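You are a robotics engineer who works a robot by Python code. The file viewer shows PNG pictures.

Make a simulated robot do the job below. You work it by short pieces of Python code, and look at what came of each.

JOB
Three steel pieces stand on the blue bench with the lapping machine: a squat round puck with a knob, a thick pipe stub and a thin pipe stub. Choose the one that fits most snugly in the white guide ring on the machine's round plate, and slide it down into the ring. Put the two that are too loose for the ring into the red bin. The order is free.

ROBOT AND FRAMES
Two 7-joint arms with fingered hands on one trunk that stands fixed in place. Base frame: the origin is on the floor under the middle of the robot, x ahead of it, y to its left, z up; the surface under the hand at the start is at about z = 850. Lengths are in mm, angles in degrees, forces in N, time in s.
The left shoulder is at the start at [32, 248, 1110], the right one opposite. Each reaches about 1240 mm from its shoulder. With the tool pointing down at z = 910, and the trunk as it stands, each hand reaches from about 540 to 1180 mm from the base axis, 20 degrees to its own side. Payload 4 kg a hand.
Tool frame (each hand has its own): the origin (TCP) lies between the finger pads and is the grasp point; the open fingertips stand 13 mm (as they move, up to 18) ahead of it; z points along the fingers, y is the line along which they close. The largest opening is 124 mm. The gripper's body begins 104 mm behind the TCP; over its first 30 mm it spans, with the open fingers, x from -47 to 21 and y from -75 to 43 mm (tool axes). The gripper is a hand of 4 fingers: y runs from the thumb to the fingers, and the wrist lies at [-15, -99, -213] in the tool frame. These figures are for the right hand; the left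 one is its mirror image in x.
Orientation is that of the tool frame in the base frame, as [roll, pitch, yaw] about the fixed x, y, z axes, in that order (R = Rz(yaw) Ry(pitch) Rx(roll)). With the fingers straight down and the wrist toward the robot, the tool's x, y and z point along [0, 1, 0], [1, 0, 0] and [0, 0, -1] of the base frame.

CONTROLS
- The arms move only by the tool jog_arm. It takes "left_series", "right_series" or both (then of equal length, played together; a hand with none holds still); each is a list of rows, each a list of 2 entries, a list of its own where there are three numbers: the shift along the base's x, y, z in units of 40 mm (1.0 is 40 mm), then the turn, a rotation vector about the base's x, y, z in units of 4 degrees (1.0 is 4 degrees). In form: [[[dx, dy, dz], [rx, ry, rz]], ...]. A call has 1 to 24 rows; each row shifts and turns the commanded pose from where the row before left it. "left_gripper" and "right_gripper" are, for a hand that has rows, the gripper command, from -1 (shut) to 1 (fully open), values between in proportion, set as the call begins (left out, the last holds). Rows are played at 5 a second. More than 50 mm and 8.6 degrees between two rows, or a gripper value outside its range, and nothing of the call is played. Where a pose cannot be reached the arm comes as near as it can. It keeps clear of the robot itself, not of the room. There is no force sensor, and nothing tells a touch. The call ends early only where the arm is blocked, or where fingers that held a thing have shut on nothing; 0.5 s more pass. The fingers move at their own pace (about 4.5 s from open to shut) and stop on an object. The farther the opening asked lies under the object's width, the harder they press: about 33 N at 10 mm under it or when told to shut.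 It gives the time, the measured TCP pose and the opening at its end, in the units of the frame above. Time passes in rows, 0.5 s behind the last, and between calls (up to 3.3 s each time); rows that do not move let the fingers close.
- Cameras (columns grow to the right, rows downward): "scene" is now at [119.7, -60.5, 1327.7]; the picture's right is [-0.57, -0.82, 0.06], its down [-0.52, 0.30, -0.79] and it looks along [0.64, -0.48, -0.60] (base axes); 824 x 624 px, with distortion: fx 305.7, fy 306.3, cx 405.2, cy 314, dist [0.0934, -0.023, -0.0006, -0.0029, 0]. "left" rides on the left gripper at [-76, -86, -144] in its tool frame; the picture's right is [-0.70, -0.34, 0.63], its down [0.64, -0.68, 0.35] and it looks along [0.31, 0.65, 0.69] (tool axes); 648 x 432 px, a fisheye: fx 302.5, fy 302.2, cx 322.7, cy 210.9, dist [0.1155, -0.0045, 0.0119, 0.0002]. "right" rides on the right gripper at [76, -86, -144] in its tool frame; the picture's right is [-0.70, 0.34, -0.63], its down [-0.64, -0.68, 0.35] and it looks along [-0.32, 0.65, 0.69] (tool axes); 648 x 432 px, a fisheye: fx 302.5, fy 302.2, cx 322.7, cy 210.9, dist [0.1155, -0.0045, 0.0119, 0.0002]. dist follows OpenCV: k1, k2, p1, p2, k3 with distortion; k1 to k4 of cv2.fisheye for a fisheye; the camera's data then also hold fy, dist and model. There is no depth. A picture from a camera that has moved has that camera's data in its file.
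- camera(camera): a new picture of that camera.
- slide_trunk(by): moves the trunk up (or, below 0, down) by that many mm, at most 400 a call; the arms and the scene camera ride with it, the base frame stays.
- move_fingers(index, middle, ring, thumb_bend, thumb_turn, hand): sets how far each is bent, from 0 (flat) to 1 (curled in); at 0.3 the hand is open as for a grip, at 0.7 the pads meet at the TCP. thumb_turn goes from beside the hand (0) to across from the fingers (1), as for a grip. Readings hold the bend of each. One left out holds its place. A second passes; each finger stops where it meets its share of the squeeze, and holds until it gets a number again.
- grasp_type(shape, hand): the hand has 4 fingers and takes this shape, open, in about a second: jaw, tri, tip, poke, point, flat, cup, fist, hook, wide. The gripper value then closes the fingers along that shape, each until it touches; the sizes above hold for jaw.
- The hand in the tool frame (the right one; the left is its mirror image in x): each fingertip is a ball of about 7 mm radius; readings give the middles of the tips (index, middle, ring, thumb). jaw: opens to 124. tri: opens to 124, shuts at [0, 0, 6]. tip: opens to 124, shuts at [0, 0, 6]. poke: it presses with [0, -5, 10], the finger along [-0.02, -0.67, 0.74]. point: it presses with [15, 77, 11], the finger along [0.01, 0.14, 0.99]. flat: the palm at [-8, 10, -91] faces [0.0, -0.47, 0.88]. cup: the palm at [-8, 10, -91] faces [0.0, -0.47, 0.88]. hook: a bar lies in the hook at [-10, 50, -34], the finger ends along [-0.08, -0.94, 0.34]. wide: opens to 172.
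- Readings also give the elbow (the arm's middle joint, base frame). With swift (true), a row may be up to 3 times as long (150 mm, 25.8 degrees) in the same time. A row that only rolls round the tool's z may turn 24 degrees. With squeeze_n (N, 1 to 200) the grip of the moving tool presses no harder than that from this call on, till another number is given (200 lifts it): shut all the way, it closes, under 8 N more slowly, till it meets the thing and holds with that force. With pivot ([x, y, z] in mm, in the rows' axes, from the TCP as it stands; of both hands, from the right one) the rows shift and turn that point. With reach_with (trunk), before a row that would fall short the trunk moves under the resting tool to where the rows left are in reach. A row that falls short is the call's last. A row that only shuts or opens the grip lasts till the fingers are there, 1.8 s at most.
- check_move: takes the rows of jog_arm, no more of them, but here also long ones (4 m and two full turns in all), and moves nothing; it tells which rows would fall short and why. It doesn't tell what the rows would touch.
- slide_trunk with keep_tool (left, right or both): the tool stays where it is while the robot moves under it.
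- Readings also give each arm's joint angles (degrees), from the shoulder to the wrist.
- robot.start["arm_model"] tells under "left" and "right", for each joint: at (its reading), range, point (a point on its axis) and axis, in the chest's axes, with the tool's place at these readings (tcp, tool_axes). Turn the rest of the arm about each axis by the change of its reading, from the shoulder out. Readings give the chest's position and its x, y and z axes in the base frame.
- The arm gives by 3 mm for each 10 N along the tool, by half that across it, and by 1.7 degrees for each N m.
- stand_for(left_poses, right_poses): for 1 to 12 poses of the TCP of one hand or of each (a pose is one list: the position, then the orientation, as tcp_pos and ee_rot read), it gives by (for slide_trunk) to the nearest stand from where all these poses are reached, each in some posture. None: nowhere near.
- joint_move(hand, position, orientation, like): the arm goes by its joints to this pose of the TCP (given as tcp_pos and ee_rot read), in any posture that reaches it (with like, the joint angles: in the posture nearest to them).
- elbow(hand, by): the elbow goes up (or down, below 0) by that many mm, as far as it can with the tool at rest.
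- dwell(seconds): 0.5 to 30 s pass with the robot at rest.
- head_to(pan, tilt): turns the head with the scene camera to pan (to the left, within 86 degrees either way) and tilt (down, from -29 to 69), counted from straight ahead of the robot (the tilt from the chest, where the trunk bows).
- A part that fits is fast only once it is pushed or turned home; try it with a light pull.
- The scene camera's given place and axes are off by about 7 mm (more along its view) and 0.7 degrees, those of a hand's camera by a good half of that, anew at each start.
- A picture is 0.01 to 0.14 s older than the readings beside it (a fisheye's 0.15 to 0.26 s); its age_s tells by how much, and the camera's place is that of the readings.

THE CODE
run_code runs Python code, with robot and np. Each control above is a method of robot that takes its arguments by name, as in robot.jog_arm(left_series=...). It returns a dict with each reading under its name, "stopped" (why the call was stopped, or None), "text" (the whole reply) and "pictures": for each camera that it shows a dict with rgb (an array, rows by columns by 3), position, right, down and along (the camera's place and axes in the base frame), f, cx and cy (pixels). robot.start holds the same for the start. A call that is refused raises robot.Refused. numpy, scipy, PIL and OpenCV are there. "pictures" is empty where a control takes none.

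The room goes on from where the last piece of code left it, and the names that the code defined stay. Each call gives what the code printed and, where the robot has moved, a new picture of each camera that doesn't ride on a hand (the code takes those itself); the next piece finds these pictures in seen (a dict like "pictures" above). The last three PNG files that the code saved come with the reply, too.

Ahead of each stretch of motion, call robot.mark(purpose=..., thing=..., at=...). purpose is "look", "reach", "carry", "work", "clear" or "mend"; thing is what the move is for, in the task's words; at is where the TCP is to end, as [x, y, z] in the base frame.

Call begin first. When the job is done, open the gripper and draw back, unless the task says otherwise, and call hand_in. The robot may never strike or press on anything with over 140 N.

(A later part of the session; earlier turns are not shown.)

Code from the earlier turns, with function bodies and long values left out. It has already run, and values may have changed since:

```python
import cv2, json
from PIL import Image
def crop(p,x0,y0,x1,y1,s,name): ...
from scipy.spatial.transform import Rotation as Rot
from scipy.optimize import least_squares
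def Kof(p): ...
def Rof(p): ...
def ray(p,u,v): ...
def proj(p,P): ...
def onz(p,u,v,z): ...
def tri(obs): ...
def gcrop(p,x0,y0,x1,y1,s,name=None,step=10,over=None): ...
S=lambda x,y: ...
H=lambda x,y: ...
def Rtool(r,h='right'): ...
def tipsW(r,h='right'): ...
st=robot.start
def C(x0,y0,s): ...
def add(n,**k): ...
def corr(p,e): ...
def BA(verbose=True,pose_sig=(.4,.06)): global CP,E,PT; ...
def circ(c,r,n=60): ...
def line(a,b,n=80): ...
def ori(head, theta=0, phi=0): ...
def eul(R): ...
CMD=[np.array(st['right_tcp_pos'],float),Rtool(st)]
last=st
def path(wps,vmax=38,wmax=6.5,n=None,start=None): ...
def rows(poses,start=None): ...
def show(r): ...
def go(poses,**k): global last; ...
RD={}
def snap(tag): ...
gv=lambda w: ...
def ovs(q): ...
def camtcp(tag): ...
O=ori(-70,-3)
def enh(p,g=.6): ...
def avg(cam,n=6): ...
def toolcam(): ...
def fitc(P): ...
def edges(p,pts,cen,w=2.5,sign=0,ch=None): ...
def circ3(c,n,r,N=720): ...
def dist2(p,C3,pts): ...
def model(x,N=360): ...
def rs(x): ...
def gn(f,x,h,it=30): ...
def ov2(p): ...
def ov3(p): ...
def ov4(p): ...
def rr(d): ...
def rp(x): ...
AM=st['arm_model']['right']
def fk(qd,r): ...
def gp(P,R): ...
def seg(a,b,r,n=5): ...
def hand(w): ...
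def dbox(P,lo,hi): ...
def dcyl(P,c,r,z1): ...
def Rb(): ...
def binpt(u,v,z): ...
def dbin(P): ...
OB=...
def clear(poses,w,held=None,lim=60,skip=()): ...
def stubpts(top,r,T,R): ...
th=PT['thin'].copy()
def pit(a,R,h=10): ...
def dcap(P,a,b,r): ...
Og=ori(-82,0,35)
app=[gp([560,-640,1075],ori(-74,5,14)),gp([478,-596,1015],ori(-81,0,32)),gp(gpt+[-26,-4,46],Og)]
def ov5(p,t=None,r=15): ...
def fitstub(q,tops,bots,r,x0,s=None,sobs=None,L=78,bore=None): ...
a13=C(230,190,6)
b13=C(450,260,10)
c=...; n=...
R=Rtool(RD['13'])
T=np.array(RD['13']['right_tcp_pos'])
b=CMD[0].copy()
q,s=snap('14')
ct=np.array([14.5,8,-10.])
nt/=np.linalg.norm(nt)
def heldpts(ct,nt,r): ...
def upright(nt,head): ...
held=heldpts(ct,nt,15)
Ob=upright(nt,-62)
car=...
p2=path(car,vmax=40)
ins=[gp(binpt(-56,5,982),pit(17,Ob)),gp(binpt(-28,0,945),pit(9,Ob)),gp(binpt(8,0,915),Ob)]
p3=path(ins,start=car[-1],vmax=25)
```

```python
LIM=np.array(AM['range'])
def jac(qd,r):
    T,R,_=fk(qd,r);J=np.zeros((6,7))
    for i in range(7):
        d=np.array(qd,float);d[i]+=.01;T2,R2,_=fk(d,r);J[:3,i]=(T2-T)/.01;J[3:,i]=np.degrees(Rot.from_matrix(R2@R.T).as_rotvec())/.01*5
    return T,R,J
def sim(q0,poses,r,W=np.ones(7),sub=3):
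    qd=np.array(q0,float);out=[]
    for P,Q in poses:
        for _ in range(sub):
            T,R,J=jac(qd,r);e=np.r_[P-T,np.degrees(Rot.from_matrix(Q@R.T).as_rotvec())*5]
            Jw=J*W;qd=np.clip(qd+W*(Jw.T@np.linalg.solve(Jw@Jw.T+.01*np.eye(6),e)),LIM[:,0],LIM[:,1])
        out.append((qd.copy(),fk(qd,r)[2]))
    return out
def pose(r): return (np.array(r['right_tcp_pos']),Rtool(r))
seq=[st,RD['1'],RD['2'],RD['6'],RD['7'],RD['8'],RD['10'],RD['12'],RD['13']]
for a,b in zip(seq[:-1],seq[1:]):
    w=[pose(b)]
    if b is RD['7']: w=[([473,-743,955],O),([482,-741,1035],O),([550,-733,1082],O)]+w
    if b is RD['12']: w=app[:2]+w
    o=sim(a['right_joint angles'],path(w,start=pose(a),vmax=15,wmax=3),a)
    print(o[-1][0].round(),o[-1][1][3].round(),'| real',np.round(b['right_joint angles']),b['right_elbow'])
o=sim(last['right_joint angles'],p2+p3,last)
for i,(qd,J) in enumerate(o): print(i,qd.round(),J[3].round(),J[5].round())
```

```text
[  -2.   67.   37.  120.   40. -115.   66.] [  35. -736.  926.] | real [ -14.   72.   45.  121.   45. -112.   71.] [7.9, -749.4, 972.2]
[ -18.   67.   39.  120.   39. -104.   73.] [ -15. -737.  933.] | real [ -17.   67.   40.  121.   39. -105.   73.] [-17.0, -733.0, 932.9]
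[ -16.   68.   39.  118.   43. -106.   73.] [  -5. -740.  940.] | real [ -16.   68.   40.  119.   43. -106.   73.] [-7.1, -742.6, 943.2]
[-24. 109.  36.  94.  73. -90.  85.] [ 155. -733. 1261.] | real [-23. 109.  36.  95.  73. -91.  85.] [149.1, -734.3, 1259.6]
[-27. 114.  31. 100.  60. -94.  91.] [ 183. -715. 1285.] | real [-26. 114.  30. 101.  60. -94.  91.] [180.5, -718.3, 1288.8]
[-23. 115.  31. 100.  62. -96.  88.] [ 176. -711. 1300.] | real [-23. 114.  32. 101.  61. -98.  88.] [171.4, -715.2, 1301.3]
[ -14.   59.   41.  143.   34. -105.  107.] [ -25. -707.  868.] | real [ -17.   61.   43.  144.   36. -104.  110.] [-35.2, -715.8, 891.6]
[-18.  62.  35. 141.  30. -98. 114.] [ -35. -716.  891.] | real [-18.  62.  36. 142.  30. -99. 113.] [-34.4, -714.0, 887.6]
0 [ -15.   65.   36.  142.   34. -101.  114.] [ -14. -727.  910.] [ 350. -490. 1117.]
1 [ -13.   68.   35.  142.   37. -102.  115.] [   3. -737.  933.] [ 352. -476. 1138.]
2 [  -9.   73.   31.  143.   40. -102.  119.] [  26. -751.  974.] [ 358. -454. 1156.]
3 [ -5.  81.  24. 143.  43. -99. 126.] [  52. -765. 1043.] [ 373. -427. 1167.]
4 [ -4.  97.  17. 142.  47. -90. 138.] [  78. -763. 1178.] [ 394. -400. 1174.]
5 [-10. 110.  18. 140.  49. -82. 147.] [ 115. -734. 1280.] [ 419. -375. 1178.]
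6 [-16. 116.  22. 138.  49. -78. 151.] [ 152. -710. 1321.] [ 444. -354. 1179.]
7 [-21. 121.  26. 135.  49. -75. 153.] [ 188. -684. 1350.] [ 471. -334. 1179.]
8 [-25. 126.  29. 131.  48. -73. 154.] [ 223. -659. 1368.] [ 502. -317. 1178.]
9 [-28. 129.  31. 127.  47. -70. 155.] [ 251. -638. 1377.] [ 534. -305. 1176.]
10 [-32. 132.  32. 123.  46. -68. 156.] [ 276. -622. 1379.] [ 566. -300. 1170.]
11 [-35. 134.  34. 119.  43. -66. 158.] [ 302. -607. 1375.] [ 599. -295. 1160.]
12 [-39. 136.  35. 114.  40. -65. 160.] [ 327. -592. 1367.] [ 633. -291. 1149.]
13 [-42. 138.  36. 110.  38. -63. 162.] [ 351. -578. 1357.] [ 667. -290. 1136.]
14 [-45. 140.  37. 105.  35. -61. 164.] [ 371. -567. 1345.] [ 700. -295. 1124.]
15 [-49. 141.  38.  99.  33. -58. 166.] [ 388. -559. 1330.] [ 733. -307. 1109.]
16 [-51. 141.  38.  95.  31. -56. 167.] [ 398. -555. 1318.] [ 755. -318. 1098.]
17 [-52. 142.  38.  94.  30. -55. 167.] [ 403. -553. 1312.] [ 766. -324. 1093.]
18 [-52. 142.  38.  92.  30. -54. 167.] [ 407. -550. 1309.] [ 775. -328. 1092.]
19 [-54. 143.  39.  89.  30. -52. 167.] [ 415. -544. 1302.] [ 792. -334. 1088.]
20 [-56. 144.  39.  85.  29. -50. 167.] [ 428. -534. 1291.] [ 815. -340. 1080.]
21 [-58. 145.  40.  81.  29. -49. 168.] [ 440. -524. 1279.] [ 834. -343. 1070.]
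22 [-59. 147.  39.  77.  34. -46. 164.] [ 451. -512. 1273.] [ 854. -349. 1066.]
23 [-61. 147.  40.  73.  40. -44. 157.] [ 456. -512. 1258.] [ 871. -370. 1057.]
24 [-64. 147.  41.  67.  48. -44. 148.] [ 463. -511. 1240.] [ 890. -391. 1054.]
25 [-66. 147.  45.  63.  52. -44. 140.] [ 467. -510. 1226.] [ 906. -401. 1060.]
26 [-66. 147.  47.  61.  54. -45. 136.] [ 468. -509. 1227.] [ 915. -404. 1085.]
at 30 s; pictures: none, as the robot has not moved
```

```python
OB['bench']=lambda P:dbox(P,[440,-1100,0],[1220,900,850])
def armclear(o,skip=()):
    best={}
    for i,(qd,J) in enumerate(o):
        P=np.vstack([np.linspace(J[1],J[3],12),np.linspace(J[3],J[5],25)]);r=np.r_[np.full(12,70),np.linspace(65,46,25)]
        for k,f in OB.items():
            if k in skip: continue
            d=(f(P)-r).min()
            if d<best.get(k,(80,))[0]: best[k]=(round(float(d)),i)
    Qs=np.array([a for a,_ in o])
    return best,'end',Qs[-1].round().tolist(),o[-1][1][3].round().tolist(),'margin',np.minimum(Qs-LIM[:,0],LIM[:,1]-Qs).min(0).round().tolist(),'step',np.abs(np.diff(Qs,axis=0)).max().round()
V={}
for nm,(w1,w2) in {'a':(gp([512,-535,970],ori(-74,0,35)),gp([610,-440,1000],ori(-62,0,35))),
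 'b':(gp([515,-535,960],ori(-70,0,35)),gp([620,-450,985],ori(-55,0,35))),
 'c':(gp([515,-535,965],ori(-78,0,33)),gp([630,-460,1000],ori(-68,0,32))),
 'd':(gp([515,-535,965],ori(-78,0,35)),gp([630,-460,1000],ori(-68,3,36))),
 'e':(gp([515,-535,985],ori(-70,0,35)),gp([630,-460,1020],ori(-55,3,36))),
 'f':(gp([515,-535,985],ori(-76,0,35)),gp([640,-460,1025],ori(-64,3,36)))}.items():
    pv=path([w1,w2]+car[2:],vmax=40);V[nm]=pv
    o=sim(last['right_joint angles'],pv+p3,last);print(nm,len(pv),armclear(o));print('   ',[int(J[3][2]) for _,J in o])
```

```text
a 18 ({'bottle': (18, 25), 'shelf': (61, 26)}, 'end', [-66.0, 147.0, 47.0, 61.0, 54.0, -45.0, 136.0], [468.0, -509.0, 1227.0], 'margin', [0.0, 0.0, 100.0, 2.0, 110.0, 15.0, 3.0], 'step', np.float64(16.0))
    [906, 922, 952, 1008, 1113, 1249, 1306, 1345, 1371, 1385, 1386, 1381, 1373, 1362, 1350, 1334, 1322, 1316, 1313, 1307, 1295, 1283, 1275, 1259, 1241, 1225, 1226]
b 18 ({'bottle': (16, 25), 'shelf': (62, 26)}, 'end', [-66.0, 147.0, 47.0, 61.0, 54.0, -45.0, 136.0], [468.0, -509.0, 1227.0], 'margin', [0.0, 0.0, 100.0, 2.0, 110.0, 16.0, 3.0], 'step', np.float64(16.0))
    [901, 907, 921, 957, 1022, 1153, 1286, 1331, 1365, 1386, 1392, 1387, 1378, 1367, 1354, 1338, 1326, 1319, 1316, 1309, 1298, 1285, 1276, 1260, 1241, 1225, 1226]
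c 18 ({'bottle': (20, 25), 'shelf': (60, 26)}, 'end', [-66.0, 147.0, 47.0, 61.0, 54.0, -45.0, 136.0], [468.0, -509.0, 1227.0], 'margin', [0.0, 0.0, 100.0, 2.0, 109.0, 13.0, 4.0], 'step', np.float64(17.0))
    [912, 940, 988, 1070, 1215, 1279, 1317, 1348, 1369, 1380, 1380, 1376, 1368, 1358, 1346, 1330, 1319, 1313, 1310, 1303, 1292, 1280, 1273, 1258, 1240, 1225, 1227]
d 18 ({'bottle': (19, 25), 'shelf': (61, 26)}, 'end', [-66.0, 147.0, 47.0, 61.0, 54.0, -45.0, 136.0], [468.0, -509.0, 1227.0], 'margin', [0.0, 0.0, 100.0, 2.0, 110.0, 14.0, 3.0], 'step', np.float64(17.0))
    [909, 931, 972, 1043, 1188, 1270, 1313, 1346, 1370, 1382, 1383, 1378, 1370, 1360, 1347, 1332, 1320, 1314, 1311, 1305, 1293, 1281, 1274, 1258, 1240, 1225, 1227]
e 18 ({'bottle': (20, 25), 'shelf': (60, 26)}, 'end', [-66.0, 147.0, 47.0, 61.0, 54.0, -45.0, 136.0], [468.0, -509.0, 1227.0], 'margin', [0.0, 0.0, 100.0, 2.0, 110.0, 15.0, 4.0], 'step', np.float64(13.0))
    [904, 916, 936, 974, 1038, 1139, 1250, 1313, 1352, 1375, 1381, 1376, 1369, 1359, 1346, 1331, 1319, 1313, 1310, 1303, 1292, 1280, 1273, 1258, 1240, 1225, 1227]
f 18 ({'bottle': (20, 25), 'shelf': (60, 26)}, 'end', [-66.0, 147.0, 47.0, 61.0, 54.0, -45.0, 136.0], [468.0, -509.0, 1227.0], 'margin', [0.0, 0.0, 100.0, 2.0, 110.0, 14.0, 4.0], 'step', np.float64(14.0))
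    [908, 928, 961, 1015, 1110, 1229, 1287, 1330, 1360, 1377, 1380, 1376, 1369, 1358, 1346, 1330, 1319, 1312, 1310, 1303, 1292, 1280, 1273, 1258, 1240, 1225, 1227]
at 30 s; pictures: none, as the robot has not moved
```

```python
print(robot.check_move(right_series=rows(p2+ins))['text'].split('right fingertips')[0])
print(robot.check_move(right_series=rows(p2+ins+[(ins[-1][0]+[120,0,0],Ob)]))['text'].split('right fingertips')[0])
print(robot.check_move(right_series=rows(p2+ins+[(ins[-1][0]+[220,0,0],Ob)]))['text'].split('right fingertips')[0])
def ikz(P,Q,ez,q0,r):
    def f(qd):
        T,R,J=fk(qd,r);return np.r_[P-T,np.degrees(Rot.from_matrix(Q@R.T).as_rotvec())*5,(J[3][2]-ez)*.2]
    s=least_squares(f,q0,bounds=(LIM[:,0],LIM[:,1]));return s.x,fk(s.x,r)[2],np.abs(s.fun).max()
for nm,(P,Q) in (('bin',ins[-1]),('hover',car[-1]),('mid',car[2]),('w2',car[1])):
    for ez in (900,1000,1100,1200):
        qd,J,e=ikz(P,Q,ez,[70,35,-60,70,0,-40,100],last);print(nm,ez,qd.round(),J[3].round(),J[5].round(),round(e,1),armclear([(qd,J)]*2)[0])
```

```text
every row is in reach

right hand would fall short: row 22 (row 22: the arm is stretched; short by 19.0 mm and 0.0 degrees; the last pose is in reach with the trunk moved by -100.0 mm; with reach_with the robot looks for a place from which the rows are in reach)

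right hand would fall short: row 22 (row 22: the arm is stretched; short by 120.0 mm and 0.0 degrees; no clear posture reaches the last pose from here; with reach_with the robot looks for a place from which the rows are in reach)

bin 900 [ 67.  18. -27.  60.  -2. -66.  85.] [ 484. -397.  900.] [ 931. -315. 1059.] 0.0 {'shelf': (66, 0), 'bottle': (44, 0), 'gauge': (1, 1), 'thick': (-73, 1), 'bench': (-20, 1)}
bin 1000 [ 80.  30. -63.  60.  20. -63. 105.] [ 484. -482. 1000.] [ 931. -315. 1059.] 0.0 {'shelf': (66, 0), 'bottle': (31, 0), 'machine': (46, 0), 'gauge': (77, 1), 'thick': (35, 1), 'bench': (80, 1)}
bin 1100 [ 95.  33. -95.  60.  36. -57. 119.] [ 488. -499. 1100.] [ 931. -315. 1059.] 0.0 {'shelf': (66, 0), 'bottle': (43, 1)}
bin 1200 [ 109.   28. -127.   60.   52.  -47.  132.] [ 496. -466. 1200.] [ 931. -315. 1059.] 0.0 {'shelf': (66, 0), 'bottle': (67, 0)}
hover 900 [ 62.  39. -40.  93.   4. -73. 109.] [ 393. -559.  900.] [ 766. -324. 1093.] 0.0 {'machine': (38, 0), 'toggle': (60, 1), 'gauge': (70, 1), 'thick': (34, 0), 'bench': (-1, 1)}
hover 1000 [ 76.  48. -64.  94.  12. -71. 124.] [ 390. -610. 1000.] [ 766. -324. 1093.] 0.0 {'machine': (21, 0), 'toggle': (75, 1)}
hover 1100 [ 94.  50. -89.  94.  19. -67. 137.] [ 391. -626. 1100.] [ 766. -324. 1093.] 0.0 {'machine': (69, 0)}
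hover 1200 [ 112.   48. -115.   94.   24.  -62.  150.] [ 395. -611. 1200.] [ 766. -324. 1093.] 0.0 {}
mid 900 [  55.   48.  -30.  125.   19. -105.  102.] [ 323. -625.  900.] [ 552. -302. 1174.] 0.0 {'thick': (73, 0), 'bench': (57, 0)}
mid 1000 [  69.   59.  -50.  125.   28. -100.  116.] [ 306. -677. 1000.] [ 552. -302. 1174.] 0.0 {}
mid 1100 [ 92.  64. -77. 125.  35. -93. 127.] [ 291. -700. 1100.] [ 552. -302. 1174.] 0.0 {}
mid 1200 [ 118.   63. -108.  125.   40.  -85.  137.] [ 279. -698. 1200.] [ 552. -302. 1174.] 0.0 {}
w2 900 [  39.   59.  -11.  139.   29. -114.  109.] [ 209. -691.  900.] [ 429. -366. 1179.] 0.0 {}
w2 1000 [  49.   71.  -27.  139.   37. -106.  121.] [ 178. -736. 1000.] [ 429. -366. 1179.] 0.0 {}
w2 1100 [ 84.  80. -67. 139.  43. -98. 131.] [ 156. -754. 1100.] [ 429. -366. 1179.] 0.0 {}
w2 1200 [ 146.   78. -133.  139.   47.  -89.  140.] [ 140. -750. 1200.] [ 429. -366. 1179.] 0.0 {}
at 30 s; pictures: scene
```

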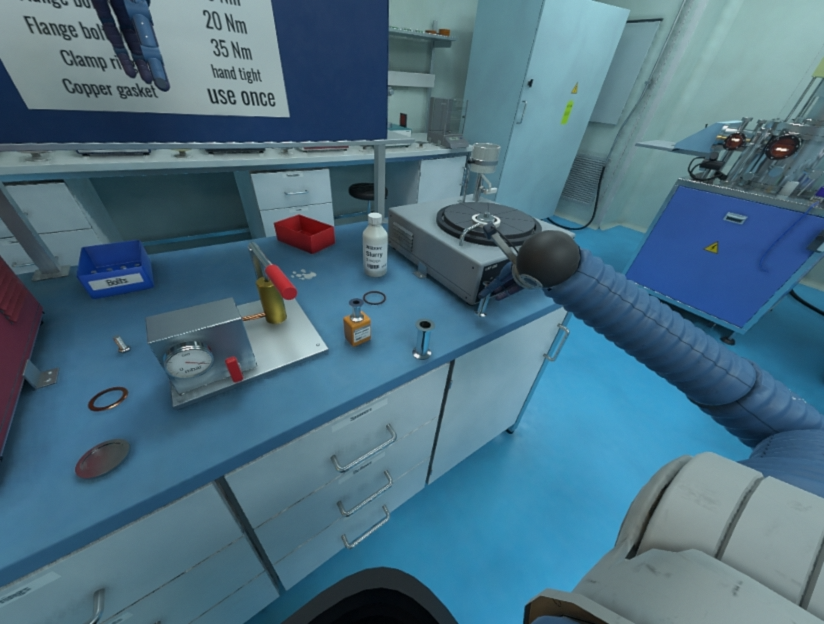

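```python
def jlin(q0,q1,n=20):
    o=[];pp=[]
    for a in np.linspace(0,1,n):
        qd=np.array(q0)*(1-a)+np.array(q1)*a;T,R,J=fk(qd,last);o.append((qd,J));pp.append((T,R))
    return o,pp
for nm,pre in (('now',None),('w1',[gp([510,-520,1000],ori(-78,2,35))]),('w1b',[gp([515,-535,985],ori(-78,2,35)),gp([560,-470,1020],ori(-72,3,35))])):
    q0=last['right_joint angles'] if pre is None else sim(last['right_joint angles'],path(pre),last)[-1][0]
    for tn,tg in (('hover',car[-1]),('c3',car[3])):
        q1,J,e=ikz(*tg,1150,[100,45,-100,90,20,-60,140],last)
        o,pp=jlin(q0,q1)
        print(nm,tn,np.round(q0),q1.round(),clear(pp,25,held),armclear(o)[0]);print('   ',[p.round().tolist() for p,_ in pp[::3]],[int(np.degrees(np.arccos((R@nt)[2]))) for _,R in pp[::3]])
q1,J,e=ikz(*car[-1],1150,[100,45,-100,90,20,-60,140],last)
print(armclear(sim(q1,p3,last)))
```

```text
now hover [ -16.   63.   37.  142.   33. -101.  114.] [ 103.   50. -103.   94.   22.  -65.  144.] {('held', 'bench'): (-25, 8), ('fing', 'machine'): (-21, 3), ('palm', 'machine'): (-4, 3), ('held', 'machine'): (3, 2), ('fing', 'bench'): (10, 8), ('fing', 'bottle'): (10, 11), ('fing', 'toggle'): (23, 3), ('held', 'bin'): (25, 18), ('thumb', 'bench'): (30, 8), ('palm', 'bottle'): (33, 12), ('fing', 'ring'): (36, 4), ('held', 'bottle'): (36, 10), ('thumb', 'machine'): (37, 1), ('held', 'toggle'): (44, 0), ('palm', 'toggle'): (53, 4), ('wrist', 'gauge'): (53, 12), ('palm', 'bench'): (57, 8), ('palm', 'ring'): (58, 5), ('flange', 'gauge'): (58, 11)} {'thick': (38, 11), 'machine': (37, 15), 'bench': (57, 11), 'gauge': (47, 12), 'toggle': (77, 13)}
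    [[491.0, -573.0, 945.0], [583.0, -532.0, 911.0], [676.0, -469.0, 892.0], [762.0, -396.0, 890.0], [837.0, -337.0, 901.0], [903.0, -312.0, 927.0], [963.0, -340.0, 978.0]] [10, 17, 22, 23, 21, 16, 13]
now c3 [ -16.   63.   37.  142.   33. -101.  114.] [104.  55. -97. 109.  28. -78. 138.] {('fing', 'machine'): (-10, 3), ('held', 'bench'): (5, 5), ('held', 'machine'): (10, 1), ('palm', 'machine'): (15, 3), ('fing', 'toggle'): (38, 2), ('thumb', 'machine'): (43, 1), ('fing', 'bench'): (43, 5), ('held', 'toggle'): (44, 0), ('fing', 'bottle'): (50, 19), ('fing', 'ring'): (57, 4), ('thumb', 'bench'): (59, 5)} {'thick': (66, 11), 'machine': (77, 14), 'pump': (74, 16)}
    [[491.0, -573.0, 945.0], [569.0, -521.0, 924.0], [645.0, -453.0, 920.0], [712.0, -384.0, 930.0], [769.0, -328.0, 948.0], [818.0, -300.0, 972.0], [863.0, -315.0, 1008.0]] [10, 16, 19, 19, 17, 12, 8]
w1 hover [  -8.   74.   31.  144.   41. -104.  120.] [ 103.   50. -103.   94.   22.  -65.  144.] {('fing', 'bottle'): (-12, 12), ('fing', 'machine'): (4, 3), ('held', 'bench'): (6, 11), ('palm', 'bottle'): (9, 13), ('held', 'bottle'): (14, 11), ('palm', 'machine'): (24, 4), ('held', 'bin'): (27, 18), ('fing', 'bench'): (41, 11), ('held', 'machine'): (43, 2), ('fing', 'ring'): (44, 5), ('thumb', 'bottle'): (50, 11)} {'machine': (40, 14), 'thick': (73, 12), 'gauge': (75, 13)}
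    [[507.0, -520.0, 1005.0], [583.0, -514.0, 970.0], [666.0, -481.0, 941.0], [750.0, -429.0, 923.0], [828.0, -376.0, 921.0], [898.0, -342.0, 938.0], [962.0, -349.0, 981.0]] [8, 15, 21, 23, 21, 17, 14]
w1 c3 [  -8.   74.   31.  144.   41. -104.  120.] [104.  55. -97. 109.  28. -78. 138.] {('fing', 'machine'): (19, 3), ('fing', 'bottle'): (40, 14), ('held', 'bench'): (43, 9), ('held', 'machine'): (49, 1), ('palm', 'machine'): (49, 5)} {}
    [[507.0, -520.0, 1005.0], [567.0, -502.0, 980.0], [633.0, -464.0, 964.0], [698.0, -413.0, 958.0], [758.0, -362.0, 963.0], [812.0, -327.0, 980.0], [861.0, -323.0, 1010.0]] [8, 13, 17, 18, 17, 12, 8]
w1b hover [ -4.  94.  20. 141.  49. -91. 134.] [ 103.   50. -103.   94.   22.  -65.  144.] {('fing', 'bottle'): (-42, 14), ('palm', 'bottle'): (-36, 15), ('held', 'bottle'): (-33, 12), ('fing', 'machine'): (-15, 5), ('thumb', 'bottle'): (-9, 12), ('palm', 'machine'): (-6, 7), ('held', 'bench'): (-5, 12), ('fing', 'ring'): (9, 6), ('palm', 'ring'): (16, 7), ('held', 'machine'): (26, 6), ('fing', 'bench'): (29, 12), ('held', 'bin'): (29, 19), ('flange', 'bottle'): (34, 16), ('held', 'ring'): (48, 6), ('thumb', 'bench'): (49, 12), ('thumb', 'machine'): (51, 8), ('flange', 'machine'): (55, 8)} {'machine': (31, 13)}
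    [[557.0, -471.0, 1025.0], [604.0, -521.0, 995.0], [664.0, -533.0, 954.0], [738.0, -506.0, 921.0], [816.0, -454.0, 909.0], [892.0, -398.0, 926.0], [960.0, -365.0, 977.0]] [7, 14, 20, 23, 23, 18, 14]
w1b c3 [ -4.  94.  20. 141.  49. -91. 134.] [104.  55. -97. 109.  28. -78. 138.] {('fing', 'bottle'): (1, 15), ('fing', 'machine'): (6, 6), ('held', 'bottle'): (21, 14), ('palm', 'machine'): (27, 7), ('held', 'bench'): (34, 11), ('fing', 'ring'): (35, 6), ('palm', 'bottle'): (44, 15), ('held', 'machine'): (49, 5), ('palm', 'ring'): (51, 7), ('thumb', 'bottle'): (54, 13)} {}
    [[557.0, -471.0, 1025.0], [588.0, -507.0, 1001.0], [633.0, -510.0, 973.0], [689.0, -480.0, 953.0], [750.0, -429.0, 950.0], [808.0, -375.0, 967.0], [860.0, -337.0, 1006.0]] [7, 12, 17, 19, 18, 14, 8]
({'bottle': (43, 5), 'shelf': (66, 8)}, 'end', [100.0, 32.0, -105.0, 60.0, 41.0, -54.0, 123.0], [490.0, -494.0, 1132.0], 'margin', [67.0, 55.0, 42.0, 52.0, 123.0, 51.0, 28.0], 'step', np.float64(6.0))
at 30 s; pictures: none, as the robot has not moved
```

```python
Tm,Rm,_=fk(last['right_joint angles'],last)
for ez in (890,870,850,830,800,770):
    q0,J,e=ikz(Tm,Rm,ez,last['right_joint angles'],last)
    o=sim(q0,p2+p3,last);print(ez,q0.round(),armclear(o));print('   ',[int(J[3][2]) for _,J in o])
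# probes: which posture does the robot's own planner end in?
for k in (6,9,13,18):
    for d in ([700,0,0],):
        print(k,robot.check_move(right_series=rows(p2[:k]+[(p2[k-1][0]+d,p2[k-1][1])]))['text'].split('right fingertips')[0][:140])
```

```text
890 [ -14.   62.   36.  142.   33. -102.  112.] ({'bottle': (19, 25), 'shelf': (60, 26)}, 'end', [-66.0, 147.0, 47.0, 61.0, 54.0, -45.0, 136.0], [468.0, -509.0, 1227.0], 'margin', [0.0, 0.0, 100.0, 1.0, 110.0, 12.0, 3.0], 'step', np.float64(19.0))
    [898, 921, 961, 1030, 1199, 1290, 1328, 1355, 1373, 1382, 1383, 1378, 1371, 1360, 1348, 1332, 1320, 1314, 1311, 1304, 1293, 1281, 1273, 1258, 1240, 1225, 1227]
870 [ -11.   60.   34.  142.   31. -104.  110.] ({'bench': (-22, 21), 'thick': (-26, 26), 'machine': (42, 19), 'toggle': (66, 18), 'gauge': (36, 26), 'bottle': (29, 24), 'shelf': (66, 26)}, 'end', [72.0, 25.0, -43.0, 60.0, 8.0, -66.0, 94.0], [483.0, -444.0, 939.0], 'margin', [56.0, 48.0, 104.0, 1.0, 118.0, 3.0, 36.0], 'step', np.float64(33.0))
    [877, 899, 937, 1000, 1126, 926, 917, 909, 905, 903, 901, 896, 892, 888, 886, 885, 885, 885, 887, 890, 893, 894, 902, 909, 922, 932, 939]
850 [  -8.   58.   33.  142.   30. -105.  107.] ({'bench': (-9, 21), 'machine': (34, 19), 'thick': (-16, 26), 'toggle': (59, 19), 'gauge': (43, 26), 'bottle': (28, 24), 'shelf': (66, 26)}, 'end', [73.0, 26.0, -46.0, 60.0, 10.0, -65.0, 96.0], [483.0, -452.0, 949.0], 'margin', [59.0, 49.0, 101.0, 1.0, 124.0, 5.0, 49.0], 'step', np.float64(22.0))
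    [856, 878, 911, 961, 1013, 977, 953, 939, 931, 926, 923, 917, 912, 907, 904, 902, 902, 901, 903, 905, 907, 908, 914, 921, 933, 943, 948]
830 [  -6.   55.   32.  142.   29. -107.  104.] ({'bench': (-15, 21), 'thick': (-21, 26), 'machine': (38, 20), 'toggle': (62, 19), 'gauge': (40, 26), 'bottle': (28, 24), 'shelf': (66, 26)}, 'end', [73.0, 25.0, -44.0, 60.0, 9.0, -66.0, 95.0], [483.0, -448.0, 944.0], 'margin', [62.0, 48.0, 103.0, 1.0, 127.0, 4.0, 55.0], 'step', np.float64(16.0))
    [836, 856, 885, 923, 958, 953, 937, 926, 919, 916, 913, 907, 902, 898, 896, 895, 894, 894, 896, 898, 901, 901, 909, 915, 928, 938, 944]
800 [  -2.   51.   31.  142.   26. -109.  100.] ({'thick': (-32, 26), 'bench': (-28, 21), 'machine': (46, 19), 'toggle': (71, 18), 'gauge': (32, 26), 'bottle': (30, 24), 'shelf': (66, 26)}, 'end', [71.0, 24.0, -41.0, 60.0, 7.0, -66.0, 93.0], [483.0, -439.0, 934.0], 'margin', [66.0, 47.0, 106.0, 1.0, 132.0, 1.0, 62.0], 'step', np.float64(12.0))
    [805, 823, 847, 873, 895, 901, 898, 894, 891, 891, 889, 885, 881, 878, 877, 876, 877, 877, 879, 882, 885, 887, 895, 903, 916, 927, 934]
770 [   2.   47.   30.  142.   23. -111.   95.] ({'bench': (-37, 21), 'thick': (-38, 26), 'machine': (53, 19), 'gauge': (27, 26), 'toggle': (78, 18), 'bottle': (31, 24), 'shelf': (66, 26)}, 'end', [70.0, 23.0, -38.0, 60.0, 5.0, -66.0, 92.0], [483.0, -433.0, 928.0], 'margin', [70.0, 46.0, 109.0, 1.0, 136.0, 0.0, 67.0], 'step', np.float64(10.0))
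    [774, 790, 812, 834, 857, 870, 873, 873, 873, 874, 874, 870, 867, 865, 864, 865, 865, 866, 868, 872, 876, 878, 886, 894, 909, 920, 927]
6 right hand would fall short: row 7 (row 7: the arm is stretched; short by 95.0 mm and 0.0 degrees; no clear posture reaches the last pose fr
9 right hand would fall short: row 10 (row 10: the arm is stretched; short by 171.0 mm and 0.0 degrees; no clear posture reaches the last pose
13 right hand would fall short: row 14 (row 14: the arm is stretched; short by 299.0 mm and 0.0 degrees; no clear posture reaches the last pose
18 right hand would fall short: row 19 (row 19: the arm is stretched; short by 435.0 mm and 0.0 degrees; no clear posture reaches the last pose
at 30 s; pictures: scene
```

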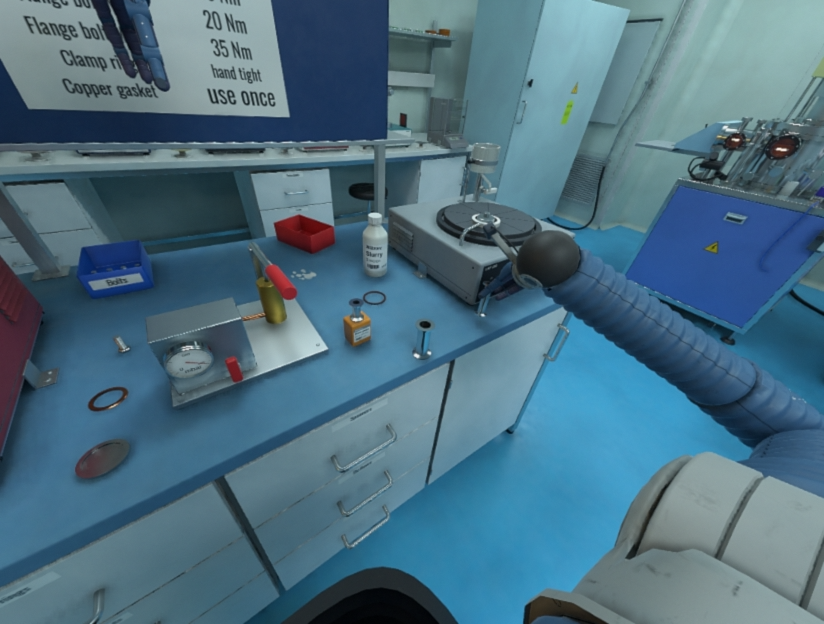

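```python
def fkj(qd,r):
    Cx=np.array(r['chest axes']).T;Cp=np.array(r['chest position'])
    R=np.eye(3);t=np.zeros(3);pts=[];axs=[]
    for a,p0,ax_,v in zip(AM['at'],AM['point'],AM['axis'],qd):
        p0=np.array(p0);pts.append(R@p0+t);axs.append(R@ax_)
        Q=cv2.Rodrigues(np.radians(v-a)*np.array(ax_))[0]
        t=t+R@(p0-Q@p0);R=R@Q
    return Cx@(R@AM['tcp']+t)+Cp,Cx@R@np.array(AM['tool_axes']).T,np.array(pts)@Cx.T+Cp,np.array(axs)@Cx.T
def sim(q0,poses,r,sub=4):
    qd=np.array(q0,float);out=[]
    for P,Q in poses:
        for k in list(range(sub,0,-1))+[1]:
            T,R,pts,axs=fkj(qd,r);J=np.vstack([np.cross(axs,T-pts).T*np.pi/180,axs.T*5])
            e=np.r_[P-T,np.degrees(Rot.from_matrix(Q@R.T).as_rotvec())*5]/k
            dq=J.T@np.linalg.solve(J@J.T+.01*np.eye(6),e)
            qn=np.clip(qd+dq,LIM[:,0],LIM[:,1]);m=qn!=qd+dq
            if m.any():
                J2=J*~m;qn=np.where(m,qn,qd+J2.T@np.linalg.solve(J2@J2.T+.05*np.eye(6),e-(J*m)@(qn-qd)))
            qd=np.clip(qn,LIM[:,0],LIM[:,1])
        out.append((qd.copy(),fkj(qd,r)[2]))
    return out
rng=np.random.default_rng(0);res=[]
qh=ikz(Tm,Rm,915,last['right_joint angles'],last)[0]
for it in range(120):
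    w1=(rng.uniform([505,-545,945],[535,-515,1000]),rng.uniform([-90,-3,30],[-65,12,50]))
    w2=(rng.uniform([600,-500,950],[680,-430,1030]),rng.uniform([-90,-3,30],[-50,18,55]))
    w3=(rng.uniform([720,-370,990],[750,-345,1030]),rng.uniform([-70,8,36],[-55,16,50]))
    pv=path([gp(p_,ori(*a)) for p_,a in(w1,w2,w3)],vmax=36)
    os_=[sim(q0,pv,last) for q0 in (last['right_joint angles'],qh)]
    res.append((max(max(a[1] for a,_ in o) for o in os_),w1,w2,w3,os_[0],pv))
res.sort(key=lambda a:a[0])
for m,w1,w2,w3,o,pv in res[:6]: print(round(m),[np.r_[w].round().tolist() for w in (w1,w2,w3)],armclear(o),clear(pv,25,held,lim=40))
print([round(a[0]) for a in res])
```

```text
73 [[532.0, -521.0, 952.0, -67.0, 3.0, 48.0], [607.0, -431.0, 958.0, -60.0, 12.0, 49.0], [727.0, -351.0, 1011.0, -69.0, 9.0, 40.0]] ({'thick': (51, 12), 'bench': (49, 12)}, 'end', [52.0, 47.0, -29.0, 127.0, 13.0, -110.0, 107.0], [318.0, -615.0, 876.0], 'margin', [49.0, 70.0, 110.0, 0.0, 132.0, 5.0, 53.0], 'step', np.float64(15.0)) {('fing', 'machine'): (11, 3), ('held', 'machine'): (19, 2), ('held', 'bench'): (27, 0), ('fing', 'toggle'): (38, 0)}
77 [[512.0, -543.0, 990.0, -66.0, -1.0, 47.0], [658.0, -447.0, 981.0, -88.0, 11.0, 54.0], [740.0, -364.0, 1011.0, -68.0, 14.0, 45.0]] ({'thick': (60, 13), 'bench': (72, 13)}, 'end', [50.0, 52.0, -32.0, 127.0, 10.0, -101.0, 110.0], [290.0, -644.0, 890.0], 'margin', [50.0, 75.0, 103.0, 0.0, 122.0, 8.0, 39.0], 'step', np.float64(26.0)) {('fing', 'machine'): (17, 2), ('held', 'machine'): (20, 1), ('held', 'bench'): (32, 0), ('fing', 'toggle'): (40, 0)}
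79 [[517.0, -518.0, 947.0, -69.0, 3.0, 47.0], [601.0, -474.0, 956.0, -64.0, 3.0, 48.0], [748.0, -367.0, 1025.0, -69.0, 11.0, 42.0]] ({'thick': (68, 12), 'bench': (62, 12)}, 'end', [54.0, 49.0, -32.0, 125.0, 13.0, -105.0, 108.0], [314.0, -631.0, 898.0], 'margin', [49.0, 72.0, 111.0, 0.0, 132.0, 10.0, 49.0], 'step', np.float64(17.0)) {('fing', 'machine'): (20, 5), ('held', 'machine'): (21, 0), ('held', 'bench'): (26, 0), ('palm', 'machine'): (39, 5)}
80 [[526.0, -524.0, 969.0, -69.0, 2.0, 42.0], [643.0, -495.0, 978.0, -67.0, 17.0, 50.0], [734.0, -365.0, 1001.0, -69.0, 13.0, 42.0]] ({'thick': (49, 12), 'bench': (58, 12)}, 'end', [50.0, 49.0, -30.0, 127.0, 9.0, -105.0, 107.0], [299.0, -629.0, 875.0], 'margin', [50.0, 68.0, 111.0, 1.0, 129.0, 10.0, 45.0], 'step', np.float64(17.0)) {('fing', 'machine'): (6, 4), ('held', 'machine'): (21, 0), ('held', 'bench'): (31, 0), ('palm', 'machine'): (36, 5)}
80 [[534.0, -522.0, 951.0, -66.0, 10.0, 39.0], [635.0, -498.0, 967.0, -61.0, -1.0, 55.0], [721.0, -345.0, 1002.0, -63.0, 12.0, 40.0]] ({'thick': (65, 12), 'bench': (75, 12)}, 'end', [51.0, 52.0, -32.0, 129.0, 15.0, -103.0, 107.0], [293.0, -643.0, 894.0], 'margin', [49.0, 73.0, 111.0, 0.0, 132.0, 12.0, 50.0], 'step', np.float64(17.0)) {('fing', 'machine'): (-1, 5), ('palm', 'machine'): (10, 6), ('held', 'machine'): (20, 0), ('held', 'bench'): (27, 0), ('fing', 'ring'): (37, 6)}
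84 [[522.0, -542.0, 959.0, -70.0, 3.0, 49.0], [630.0, -431.0, 1002.0, -79.0, 8.0, 50.0], [727.0, -363.0, 1007.0, -65.0, 16.0, 45.0]] ({'thick': (69, 12)}, 'end', [49.0, 54.0, -32.0, 130.0, 11.0, -97.0, 110.0], [271.0, -660.0, 899.0], 'margin', [49.0, 70.0, 109.0, 0.0, 132.0, 10.0, 39.0], 'step', np.float64(22.0)) {('fing', 'machine'): (12, 3), ('held', 'machine'): (17, 2), ('held', 'bench'): (27, 0), ('fing', 'toggle'): (37, 0)}
[73, 77, 79, 80, 80, 84, 84, 85, 121, 121, 122, 122, 122, 122, 123, 123, 123, 123, 123, 123, 124, 124, 124, 125, 125, 125, 125, 125, 125, 125, 125, 125, 125, 125, 125, 126, 126, 126, 126, 126, 126, 126, 126, 126, 126, 126, 126, 126, 127, 127, 127, 127, 127, 127, 127, 127, 127, 127, 127, 127, 127, 127, 128, 128, 128, 128, 128, 128, 128, 128, 128, 128, 128, 128, 128, 128, 129, 129, 129, 129, 129, 129, 129, 129, 129, 129, 129, 129, 129, 129, 129, 130, 130, 130, 130, 130, 130, 130, 130, 130, 130, 130, 130, 131, 131, 131, 131, 131, 131, 131, 131, 132, 132, 132, 132, 134, 134, 134, 135, 135]
at 30 s; pictures: none, as the robot has not moved
```

```python
Oh=pit(15,Ob)
leg1=[gp([520,-520,947],ori(-73,6,46)),gp([608,-442,955],Oh),gp([750,-350,995],Oh)]
pv=path(leg1,vmax=30)
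print(len(pv),clear(pv,25,held))
for ez in (880,900,920,940):
    q0=ikz(Tm,Rm,ez,last['right_joint angles'],last)[0]
    o=sim(q0,pv,last);print(ez,armclear(o),[int(J[3][2]) for _,J in o])
leg2=[gp([880,-328,1008],Oh),gp([985,-362,1000],Oh)]
pw=path(leg2,start=leg1[-1]);print(clear(pw,25,held))
for ez in (1100,1150,1200):
    q1=ikz(*leg1[-1],ez,[70,45,-60,110,20,-80,120],last)[0];print(q1.round(),armclear(sim(q1,pw+p3,last)))
print(robot.check_move(right_series=rows(pv))['text'])
```

```text
15 {('fing', 'machine'): (20, 1), ('held', 'machine'): (21, 0), ('held', 'bench'): (26, 0), ('fing', 'toggle'): (41, 0), ('thumb', 'machine'): (45, 0), ('held', 'toggle'): (45, 0), ('thumb', 'thick'): (58, 6), ('thumb', 'gauge'): (58, 10)}
880 ({'thick': (20, 14), 'bench': (46, 14)}, 'end', [40.0, 46.0, -23.0, 128.0, 3.0, -90.0, 107.0], [266.0, -614.0, 822.0], 'margin', [53.0, 69.0, 113.0, 0.0, 133.0, 15.0, 55.0], 'step', np.float64(8.0)) [874, 867, 860, 857, 864, 871, 875, 873, 861, 847, 835, 827, 823, 822, 822]
900 ({'thick': (26, 14), 'bench': (53, 14)}, 'end', [41.0, 48.0, -25.0, 128.0, 4.0, -90.0, 109.0], [265.0, -626.0, 837.0], 'margin', [50.0, 71.0, 111.0, 0.0, 132.0, 16.0, 50.0], 'step', np.float64(9.0)) [894, 888, 882, 882, 893, 907, 918, 915, 894, 873, 857, 846, 840, 837, 837]
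920 ({'thick': (33, 14), 'bench': (60, 14)}, 'end', [43.0, 50.0, -28.0, 128.0, 5.0, -90.0, 112.0], [264.0, -637.0, 853.0], 'margin', [46.0, 72.0, 109.0, 0.0, 131.0, 18.0, 42.0], 'step', np.float64(13.0)) [915, 909, 905, 907, 923, 946, 975, 973, 931, 900, 879, 865, 857, 853, 852]
940 ({}, 'end', [-38.0, 128.0, 31.0, 128.0, 23.0, -74.0, 172.0], [284.0, -649.0, 1328.0], 'margin', [28.0, 19.0, 107.0, 0.0, 130.0, 19.0, 0.0], 'step', np.float64(20.0)) [936, 931, 928, 932, 953, 986, 1045, 1195, 1243, 1272, 1293, 1309, 1319, 1324, 1327]
{('held', 'bin'): (39, 8), ('fing', 'bottle'): (40, 3), ('palm', 'bottle'): (48, 6)}
[ 93.  67. -90. 128.  16. -84. 144.] ({'pump': (78, 4), 'machine': (53, 12), 'bottle': (37, 15), 'ring': (73, 12), 'shelf': (66, 17)}, 'end', [94.0, 33.0, -92.0, 60.0, 35.0, -58.0, 118.0], [488.0, -499.0, 1090.0], 'margin', [76.0, 56.0, 55.0, 17.0, 129.0, 31.0, 29.0], 'step', np.float64(6.0))
[ 108.   66. -107.  128.   18.  -82.  150.] ({'pump': (78, 4), 'bottle': (44, 14), 'shelf': (66, 17)}, 'end', [101.0, 32.0, -107.0, 60.0, 42.0, -53.0, 124.0], [491.0, -493.0, 1138.0], 'margin', [62.0, 55.0, 40.0, 17.0, 122.0, 33.0, 22.0], 'step', np.float64(6.0))
[ 121.   64. -122.  128.   20.  -80.  156.] ({'pump': (78, 4), 'bottle': (51, 14), 'shelf': (66, 17)}, 'end', [106.0, 30.0, -120.0, 60.0, 48.0, -49.0, 130.0], [494.0, -478.0, 1179.0], 'margin', [50.0, 53.0, 26.0, 17.0, 116.0, 35.0, 16.0], 'step', np.float64(7.0))
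right hand would fall short: row 3, 4 (row 3: joint 4 at its end (1 is at the shoulder); short by 21.0 mm and 6.0 degrees; another posture of the arm reaches the last pose; with reach_with the robot looks for a place from which the rows are in reach)
right fingertips at the last pose, as now bent (base frame): [[762.0, -367.0, 1008.0], [753.0, -372.0, 994.0], [739.0, -376.0, 983.0], [744.0, -334.0, 990.0]]
at 30 s; pictures: scene
```

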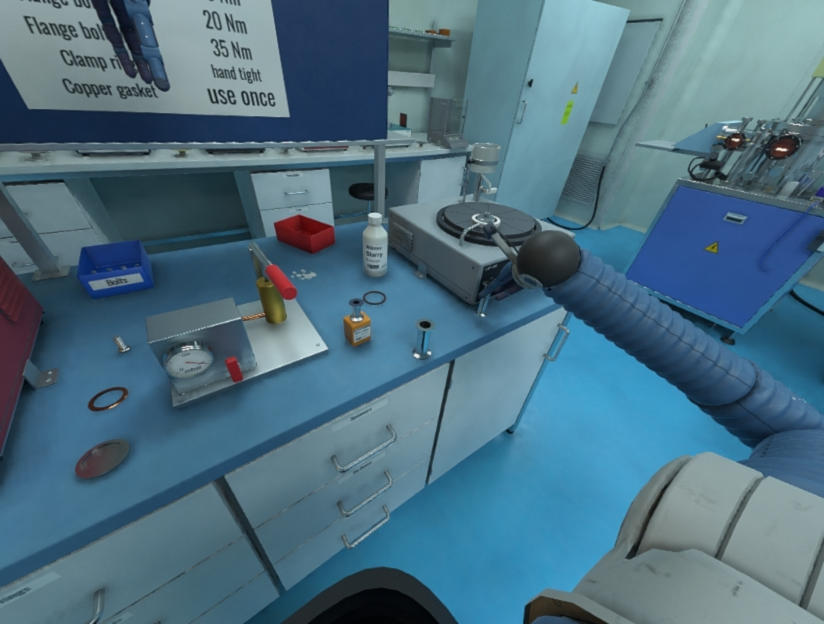

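```python
from scipy.optimize import minimize
import time
HM=hand(25);HP=np.array([a for v in HM.values() for a,_ in v]+list(held));HR=np.array([b for v in HM.values() for _,b in v]+[0]*len(held))
def mk(z): return [gp(z[0:3],ori(*z[3:6])),gp(z[6:9],ori(*z[9:12])),gp(z[12:15],ori(*z[15:18]))]
dT=Tm-np.array(last['right_tcp_pos'])
qh=ikz(Tm,Rm,925,last['right_joint angles'],last)[0]
def cost(z):
    pv=path(mk(z),n=13);P=np.vstack([HP@R.T+T for T,R in pv[1:]]);rr_=np.tile(HR,len(pv)-1)
    c=0
    for k,m in (('machine',22),('thick',45),('gauge',45),('bottle',45),('bench',26),('ring',40)): c+=3*max(0,m-(OB[k](P)-rr_).min())
    o=sim(qh,[(T+dT,R) for T,R in pv],last,sub=2);Qs=np.array([a for a,_ in o])
    dw=min(np.linalg.norm(T+R@[-15,-99,-213]-[32,-249,1110]) for T,R in pv)
    c+=3*max(0,402-dw)+2*max(0,Qs[:,1].max()-72)+max(0,-108-Qs[:,5].min())
    c+=sum(max(0,45-v[0]) for v in armclear(o)[0].values())
    Rs=Rot.from_matrix([CMD[1]]+[R for _,R in pv]+[Oh]);c+=.15*np.degrees((Rs[1:]*Rs[:-1].inv()).magnitude()).sum()
    Ps=np.array([CMD[0]]+[T for T,_ in pv]+[leg2[0][0]]);c+=.1*np.linalg.norm(np.diff(Ps,axis=0),axis=1).sum()
    return c
z=np.array([520,-530,945,-68,0,40, 610,-465,950,-58,6,46, 700,-400,975,-58,10,48.]);cb=cost(z);t0=time.time()
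sg=np.tile([6,6,5,2.5,2,2],3)
while time.time()-t0<40:
    z2=z+sg*rng.normal(size=18)*(rng.random(18)<.35);c2=cost(z2)
    if c2<cb: z,cb=z2,c2
print(z.round().reshape(3,6),cb)
leg1=mk(z);pv=path(leg1,vmax=28);print(len(pv),clear(pv,25,held))
for ez in (880,900,920,940):
    q0=ikz(Tm,Rm,ez,last['right_joint angles'],last)[0]
    o=sim(q0,[(T+dT,R) for T,R in pv],last);print(ez,armclear(o),[int(J[3][2]) for _,J in o])
print(robot.check_move(right_series=rows(pv))['text'])
```

```text
[[ 513. -508.  942.  -71.   -9.   30.]
 [ 600. -464.  955.  -54.    4.   56.]
 [ 735. -404.  972.  -58.    7.   54.]] 57.42576225113973
15 {('held', 'machine'): (21, 0), ('fing', 'machine'): (21, 1), ('held', 'bench'): (25, 0), ('palm', 'machine'): (34, 7), ('fing', 'toggle'): (43, 0), ('thumb', 'machine'): (48, 0), ('held', 'toggle'): (49, 0), ('fing', 'bottle'): (52, 14), ('held', 'bottle'): (55, 14)}
880 ({'thick': (64, 14), 'bench': (80, 14)}, 'end', [29.0, 52.0, -10.0, 128.0, 18.0, -78.0, 106.0], [192.0, -654.0, 826.0], 'margin', [54.0, 75.0, 113.0, 2.0, 116.0, 12.0, 60.0], 'step', np.float64(7.0)) [883, 892, 907, 904, 884, 866, 849, 833, 828, 836, 840, 838, 832, 828, 826]
900 ({'thick': (70, 14)}, 'end', [30.0, 55.0, -13.0, 128.0, 19.0, -77.0, 109.0], [188.0, -671.0, 850.0], 'margin', [51.0, 78.0, 111.0, 2.0, 115.0, 14.0, 58.0], 'step', np.float64(8.0)) [904, 914, 932, 929, 911, 894, 878, 862, 860, 872, 878, 872, 861, 853, 849]
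920 ({'thick': (77, 14)}, 'end', [32.0, 59.0, -16.0, 128.0, 19.0, -76.0, 113.0], [185.0, -687.0, 875.0], 'margin', [47.0, 77.0, 109.0, 2.0, 114.0, 15.0, 53.0], 'step', np.float64(10.0)) [924, 936, 954, 953, 937, 921, 908, 895, 897, 917, 928, 914, 892, 880, 875]
940 ({}, 'end', [34.0, 62.0, -20.0, 128.0, 20.0, -74.0, 117.0], [182.0, -702.0, 902.0], 'margin', [43.0, 69.0, 107.0, 2.0, 113.0, 17.0, 43.0], 'step', np.float64(16.0)) [944, 956, 975, 975, 961, 948, 938, 929, 936, 972, 1007, 962, 926, 909, 902]
every row is in reach
right fingertips at the last pose, as now bent (base frame): [[750.0, -420.0, 982.0], [741.0, -425.0, 968.0], [727.0, -430.0, 957.0], [727.0, -389.0, 969.0]]
at 30 s; pictures: scene
```

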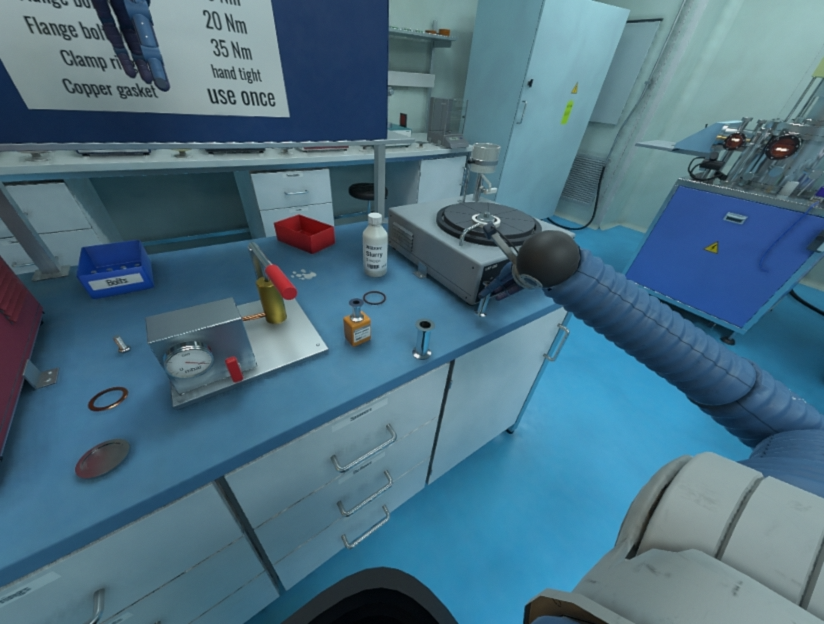

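```python
leg1=[gp([513,-512,943],ori(-70,-7,32)),gp([602,-464,956],ori(-54,4,53)),gp([755,-378,985],ori(-60,9,53))]
pv=path(leg1,vmax=28);cl=clear(pv,25,held);print(len(pv),cl)
ok=True
for ez in (880,900,925):
    q0=ikz(Tm,Rm,ez,last['right_joint angles'],last)[0]
    o=sim(q0,[(T+dT,R) for T,R in pv],last);a=armclear(o);print(ez,a);ok&=o[-1][0][1]<80 and all(v[0]>35 for v in a[0].values())
ck=robot.check_move(right_series=rows(pv))['text'];print(ck)
if ok and ck.startswith('every') and min(v[0] for v in cl.values())>=18:
    r=go(pv); q,s=snap('15')
    Image.fromarray(np.hstack([gcrop(enh(x,.8),250,200,370,350,5) for x in (CP['r14'],q)])).save('a.png')
    crop(q,0,0,648,432,2,'c.png')
```

```text
16 {('held', 'machine'): (21, 0), ('fing', 'machine'): (21, 3), ('held', 'bench'): (25, 0), ('palm', 'machine'): (33, 7), ('fing', 'toggle'): (43, 0), ('thumb', 'machine'): (47, 0), ('held', 'toggle'): (48, 0), ('fing', 'bottle'): (51, 15)}
880 ({'thick': (48, 15), 'bench': (63, 15)}, 'end', [36.0, 49.0, -17.0, 127.0, 14.0, -83.0, 106.0], [236.0, -637.0, 830.0], 'margin', [54.0, 72.0, 113.0, 2.0, 119.0, 12.0, 61.0], 'step', np.float64(7.0))
900 ({'thick': (55, 15), 'bench': (73, 15)}, 'end', [38.0, 52.0, -20.0, 127.0, 15.0, -83.0, 109.0], [234.0, -651.0, 849.0], 'margin', [51.0, 75.0, 111.0, 2.0, 118.0, 14.0, 58.0], 'step', np.float64(9.0))
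925 ({'thick': (64, 15)}, 'end', [40.0, 55.0, -24.0, 127.0, 16.0, -82.0, 113.0], [231.0, -669.0, 875.0], 'margin', [46.0, 72.0, 108.0, 2.0, 117.0, 16.0, 50.0], 'step', np.float64(13.0))
every row is in reach
right fingertips at the last pose, as now bent (base frame): [[769.0, -394.0, 996.0], [760.0, -400.0, 982.0], [746.0, -404.0, 971.0], [748.0, -362.0, 981.0]]
stopped None
time_s 34.3
right_tcp_pos [749.0, -380.5, 990.0]
right_ee_rot [165.4, -52.0, 41.5]
right_grip_width 26.2
right_bend [0.6, 0.61, 0.65, 0.62, 1.0]
right_fingertips [[7.3, 22.1, 5.1], [-9.5, 20.5, 5.4], [-26.1, 15.9, 0.4], [1.0, -16.1, 8.3]]
right_joint angles [37.9, 52.7, -19.7, 126.9, 14.9, -82.6, 109.8]
right_elbow [233.3, -654.8, 851.7]
chest position [-3.0, -3.5, 1112.3]
cmd [ 751.  -379.6  988.8] [165.3 -52.1  41.7]
at 34 s; pictures: scene, a.png, c.png
```

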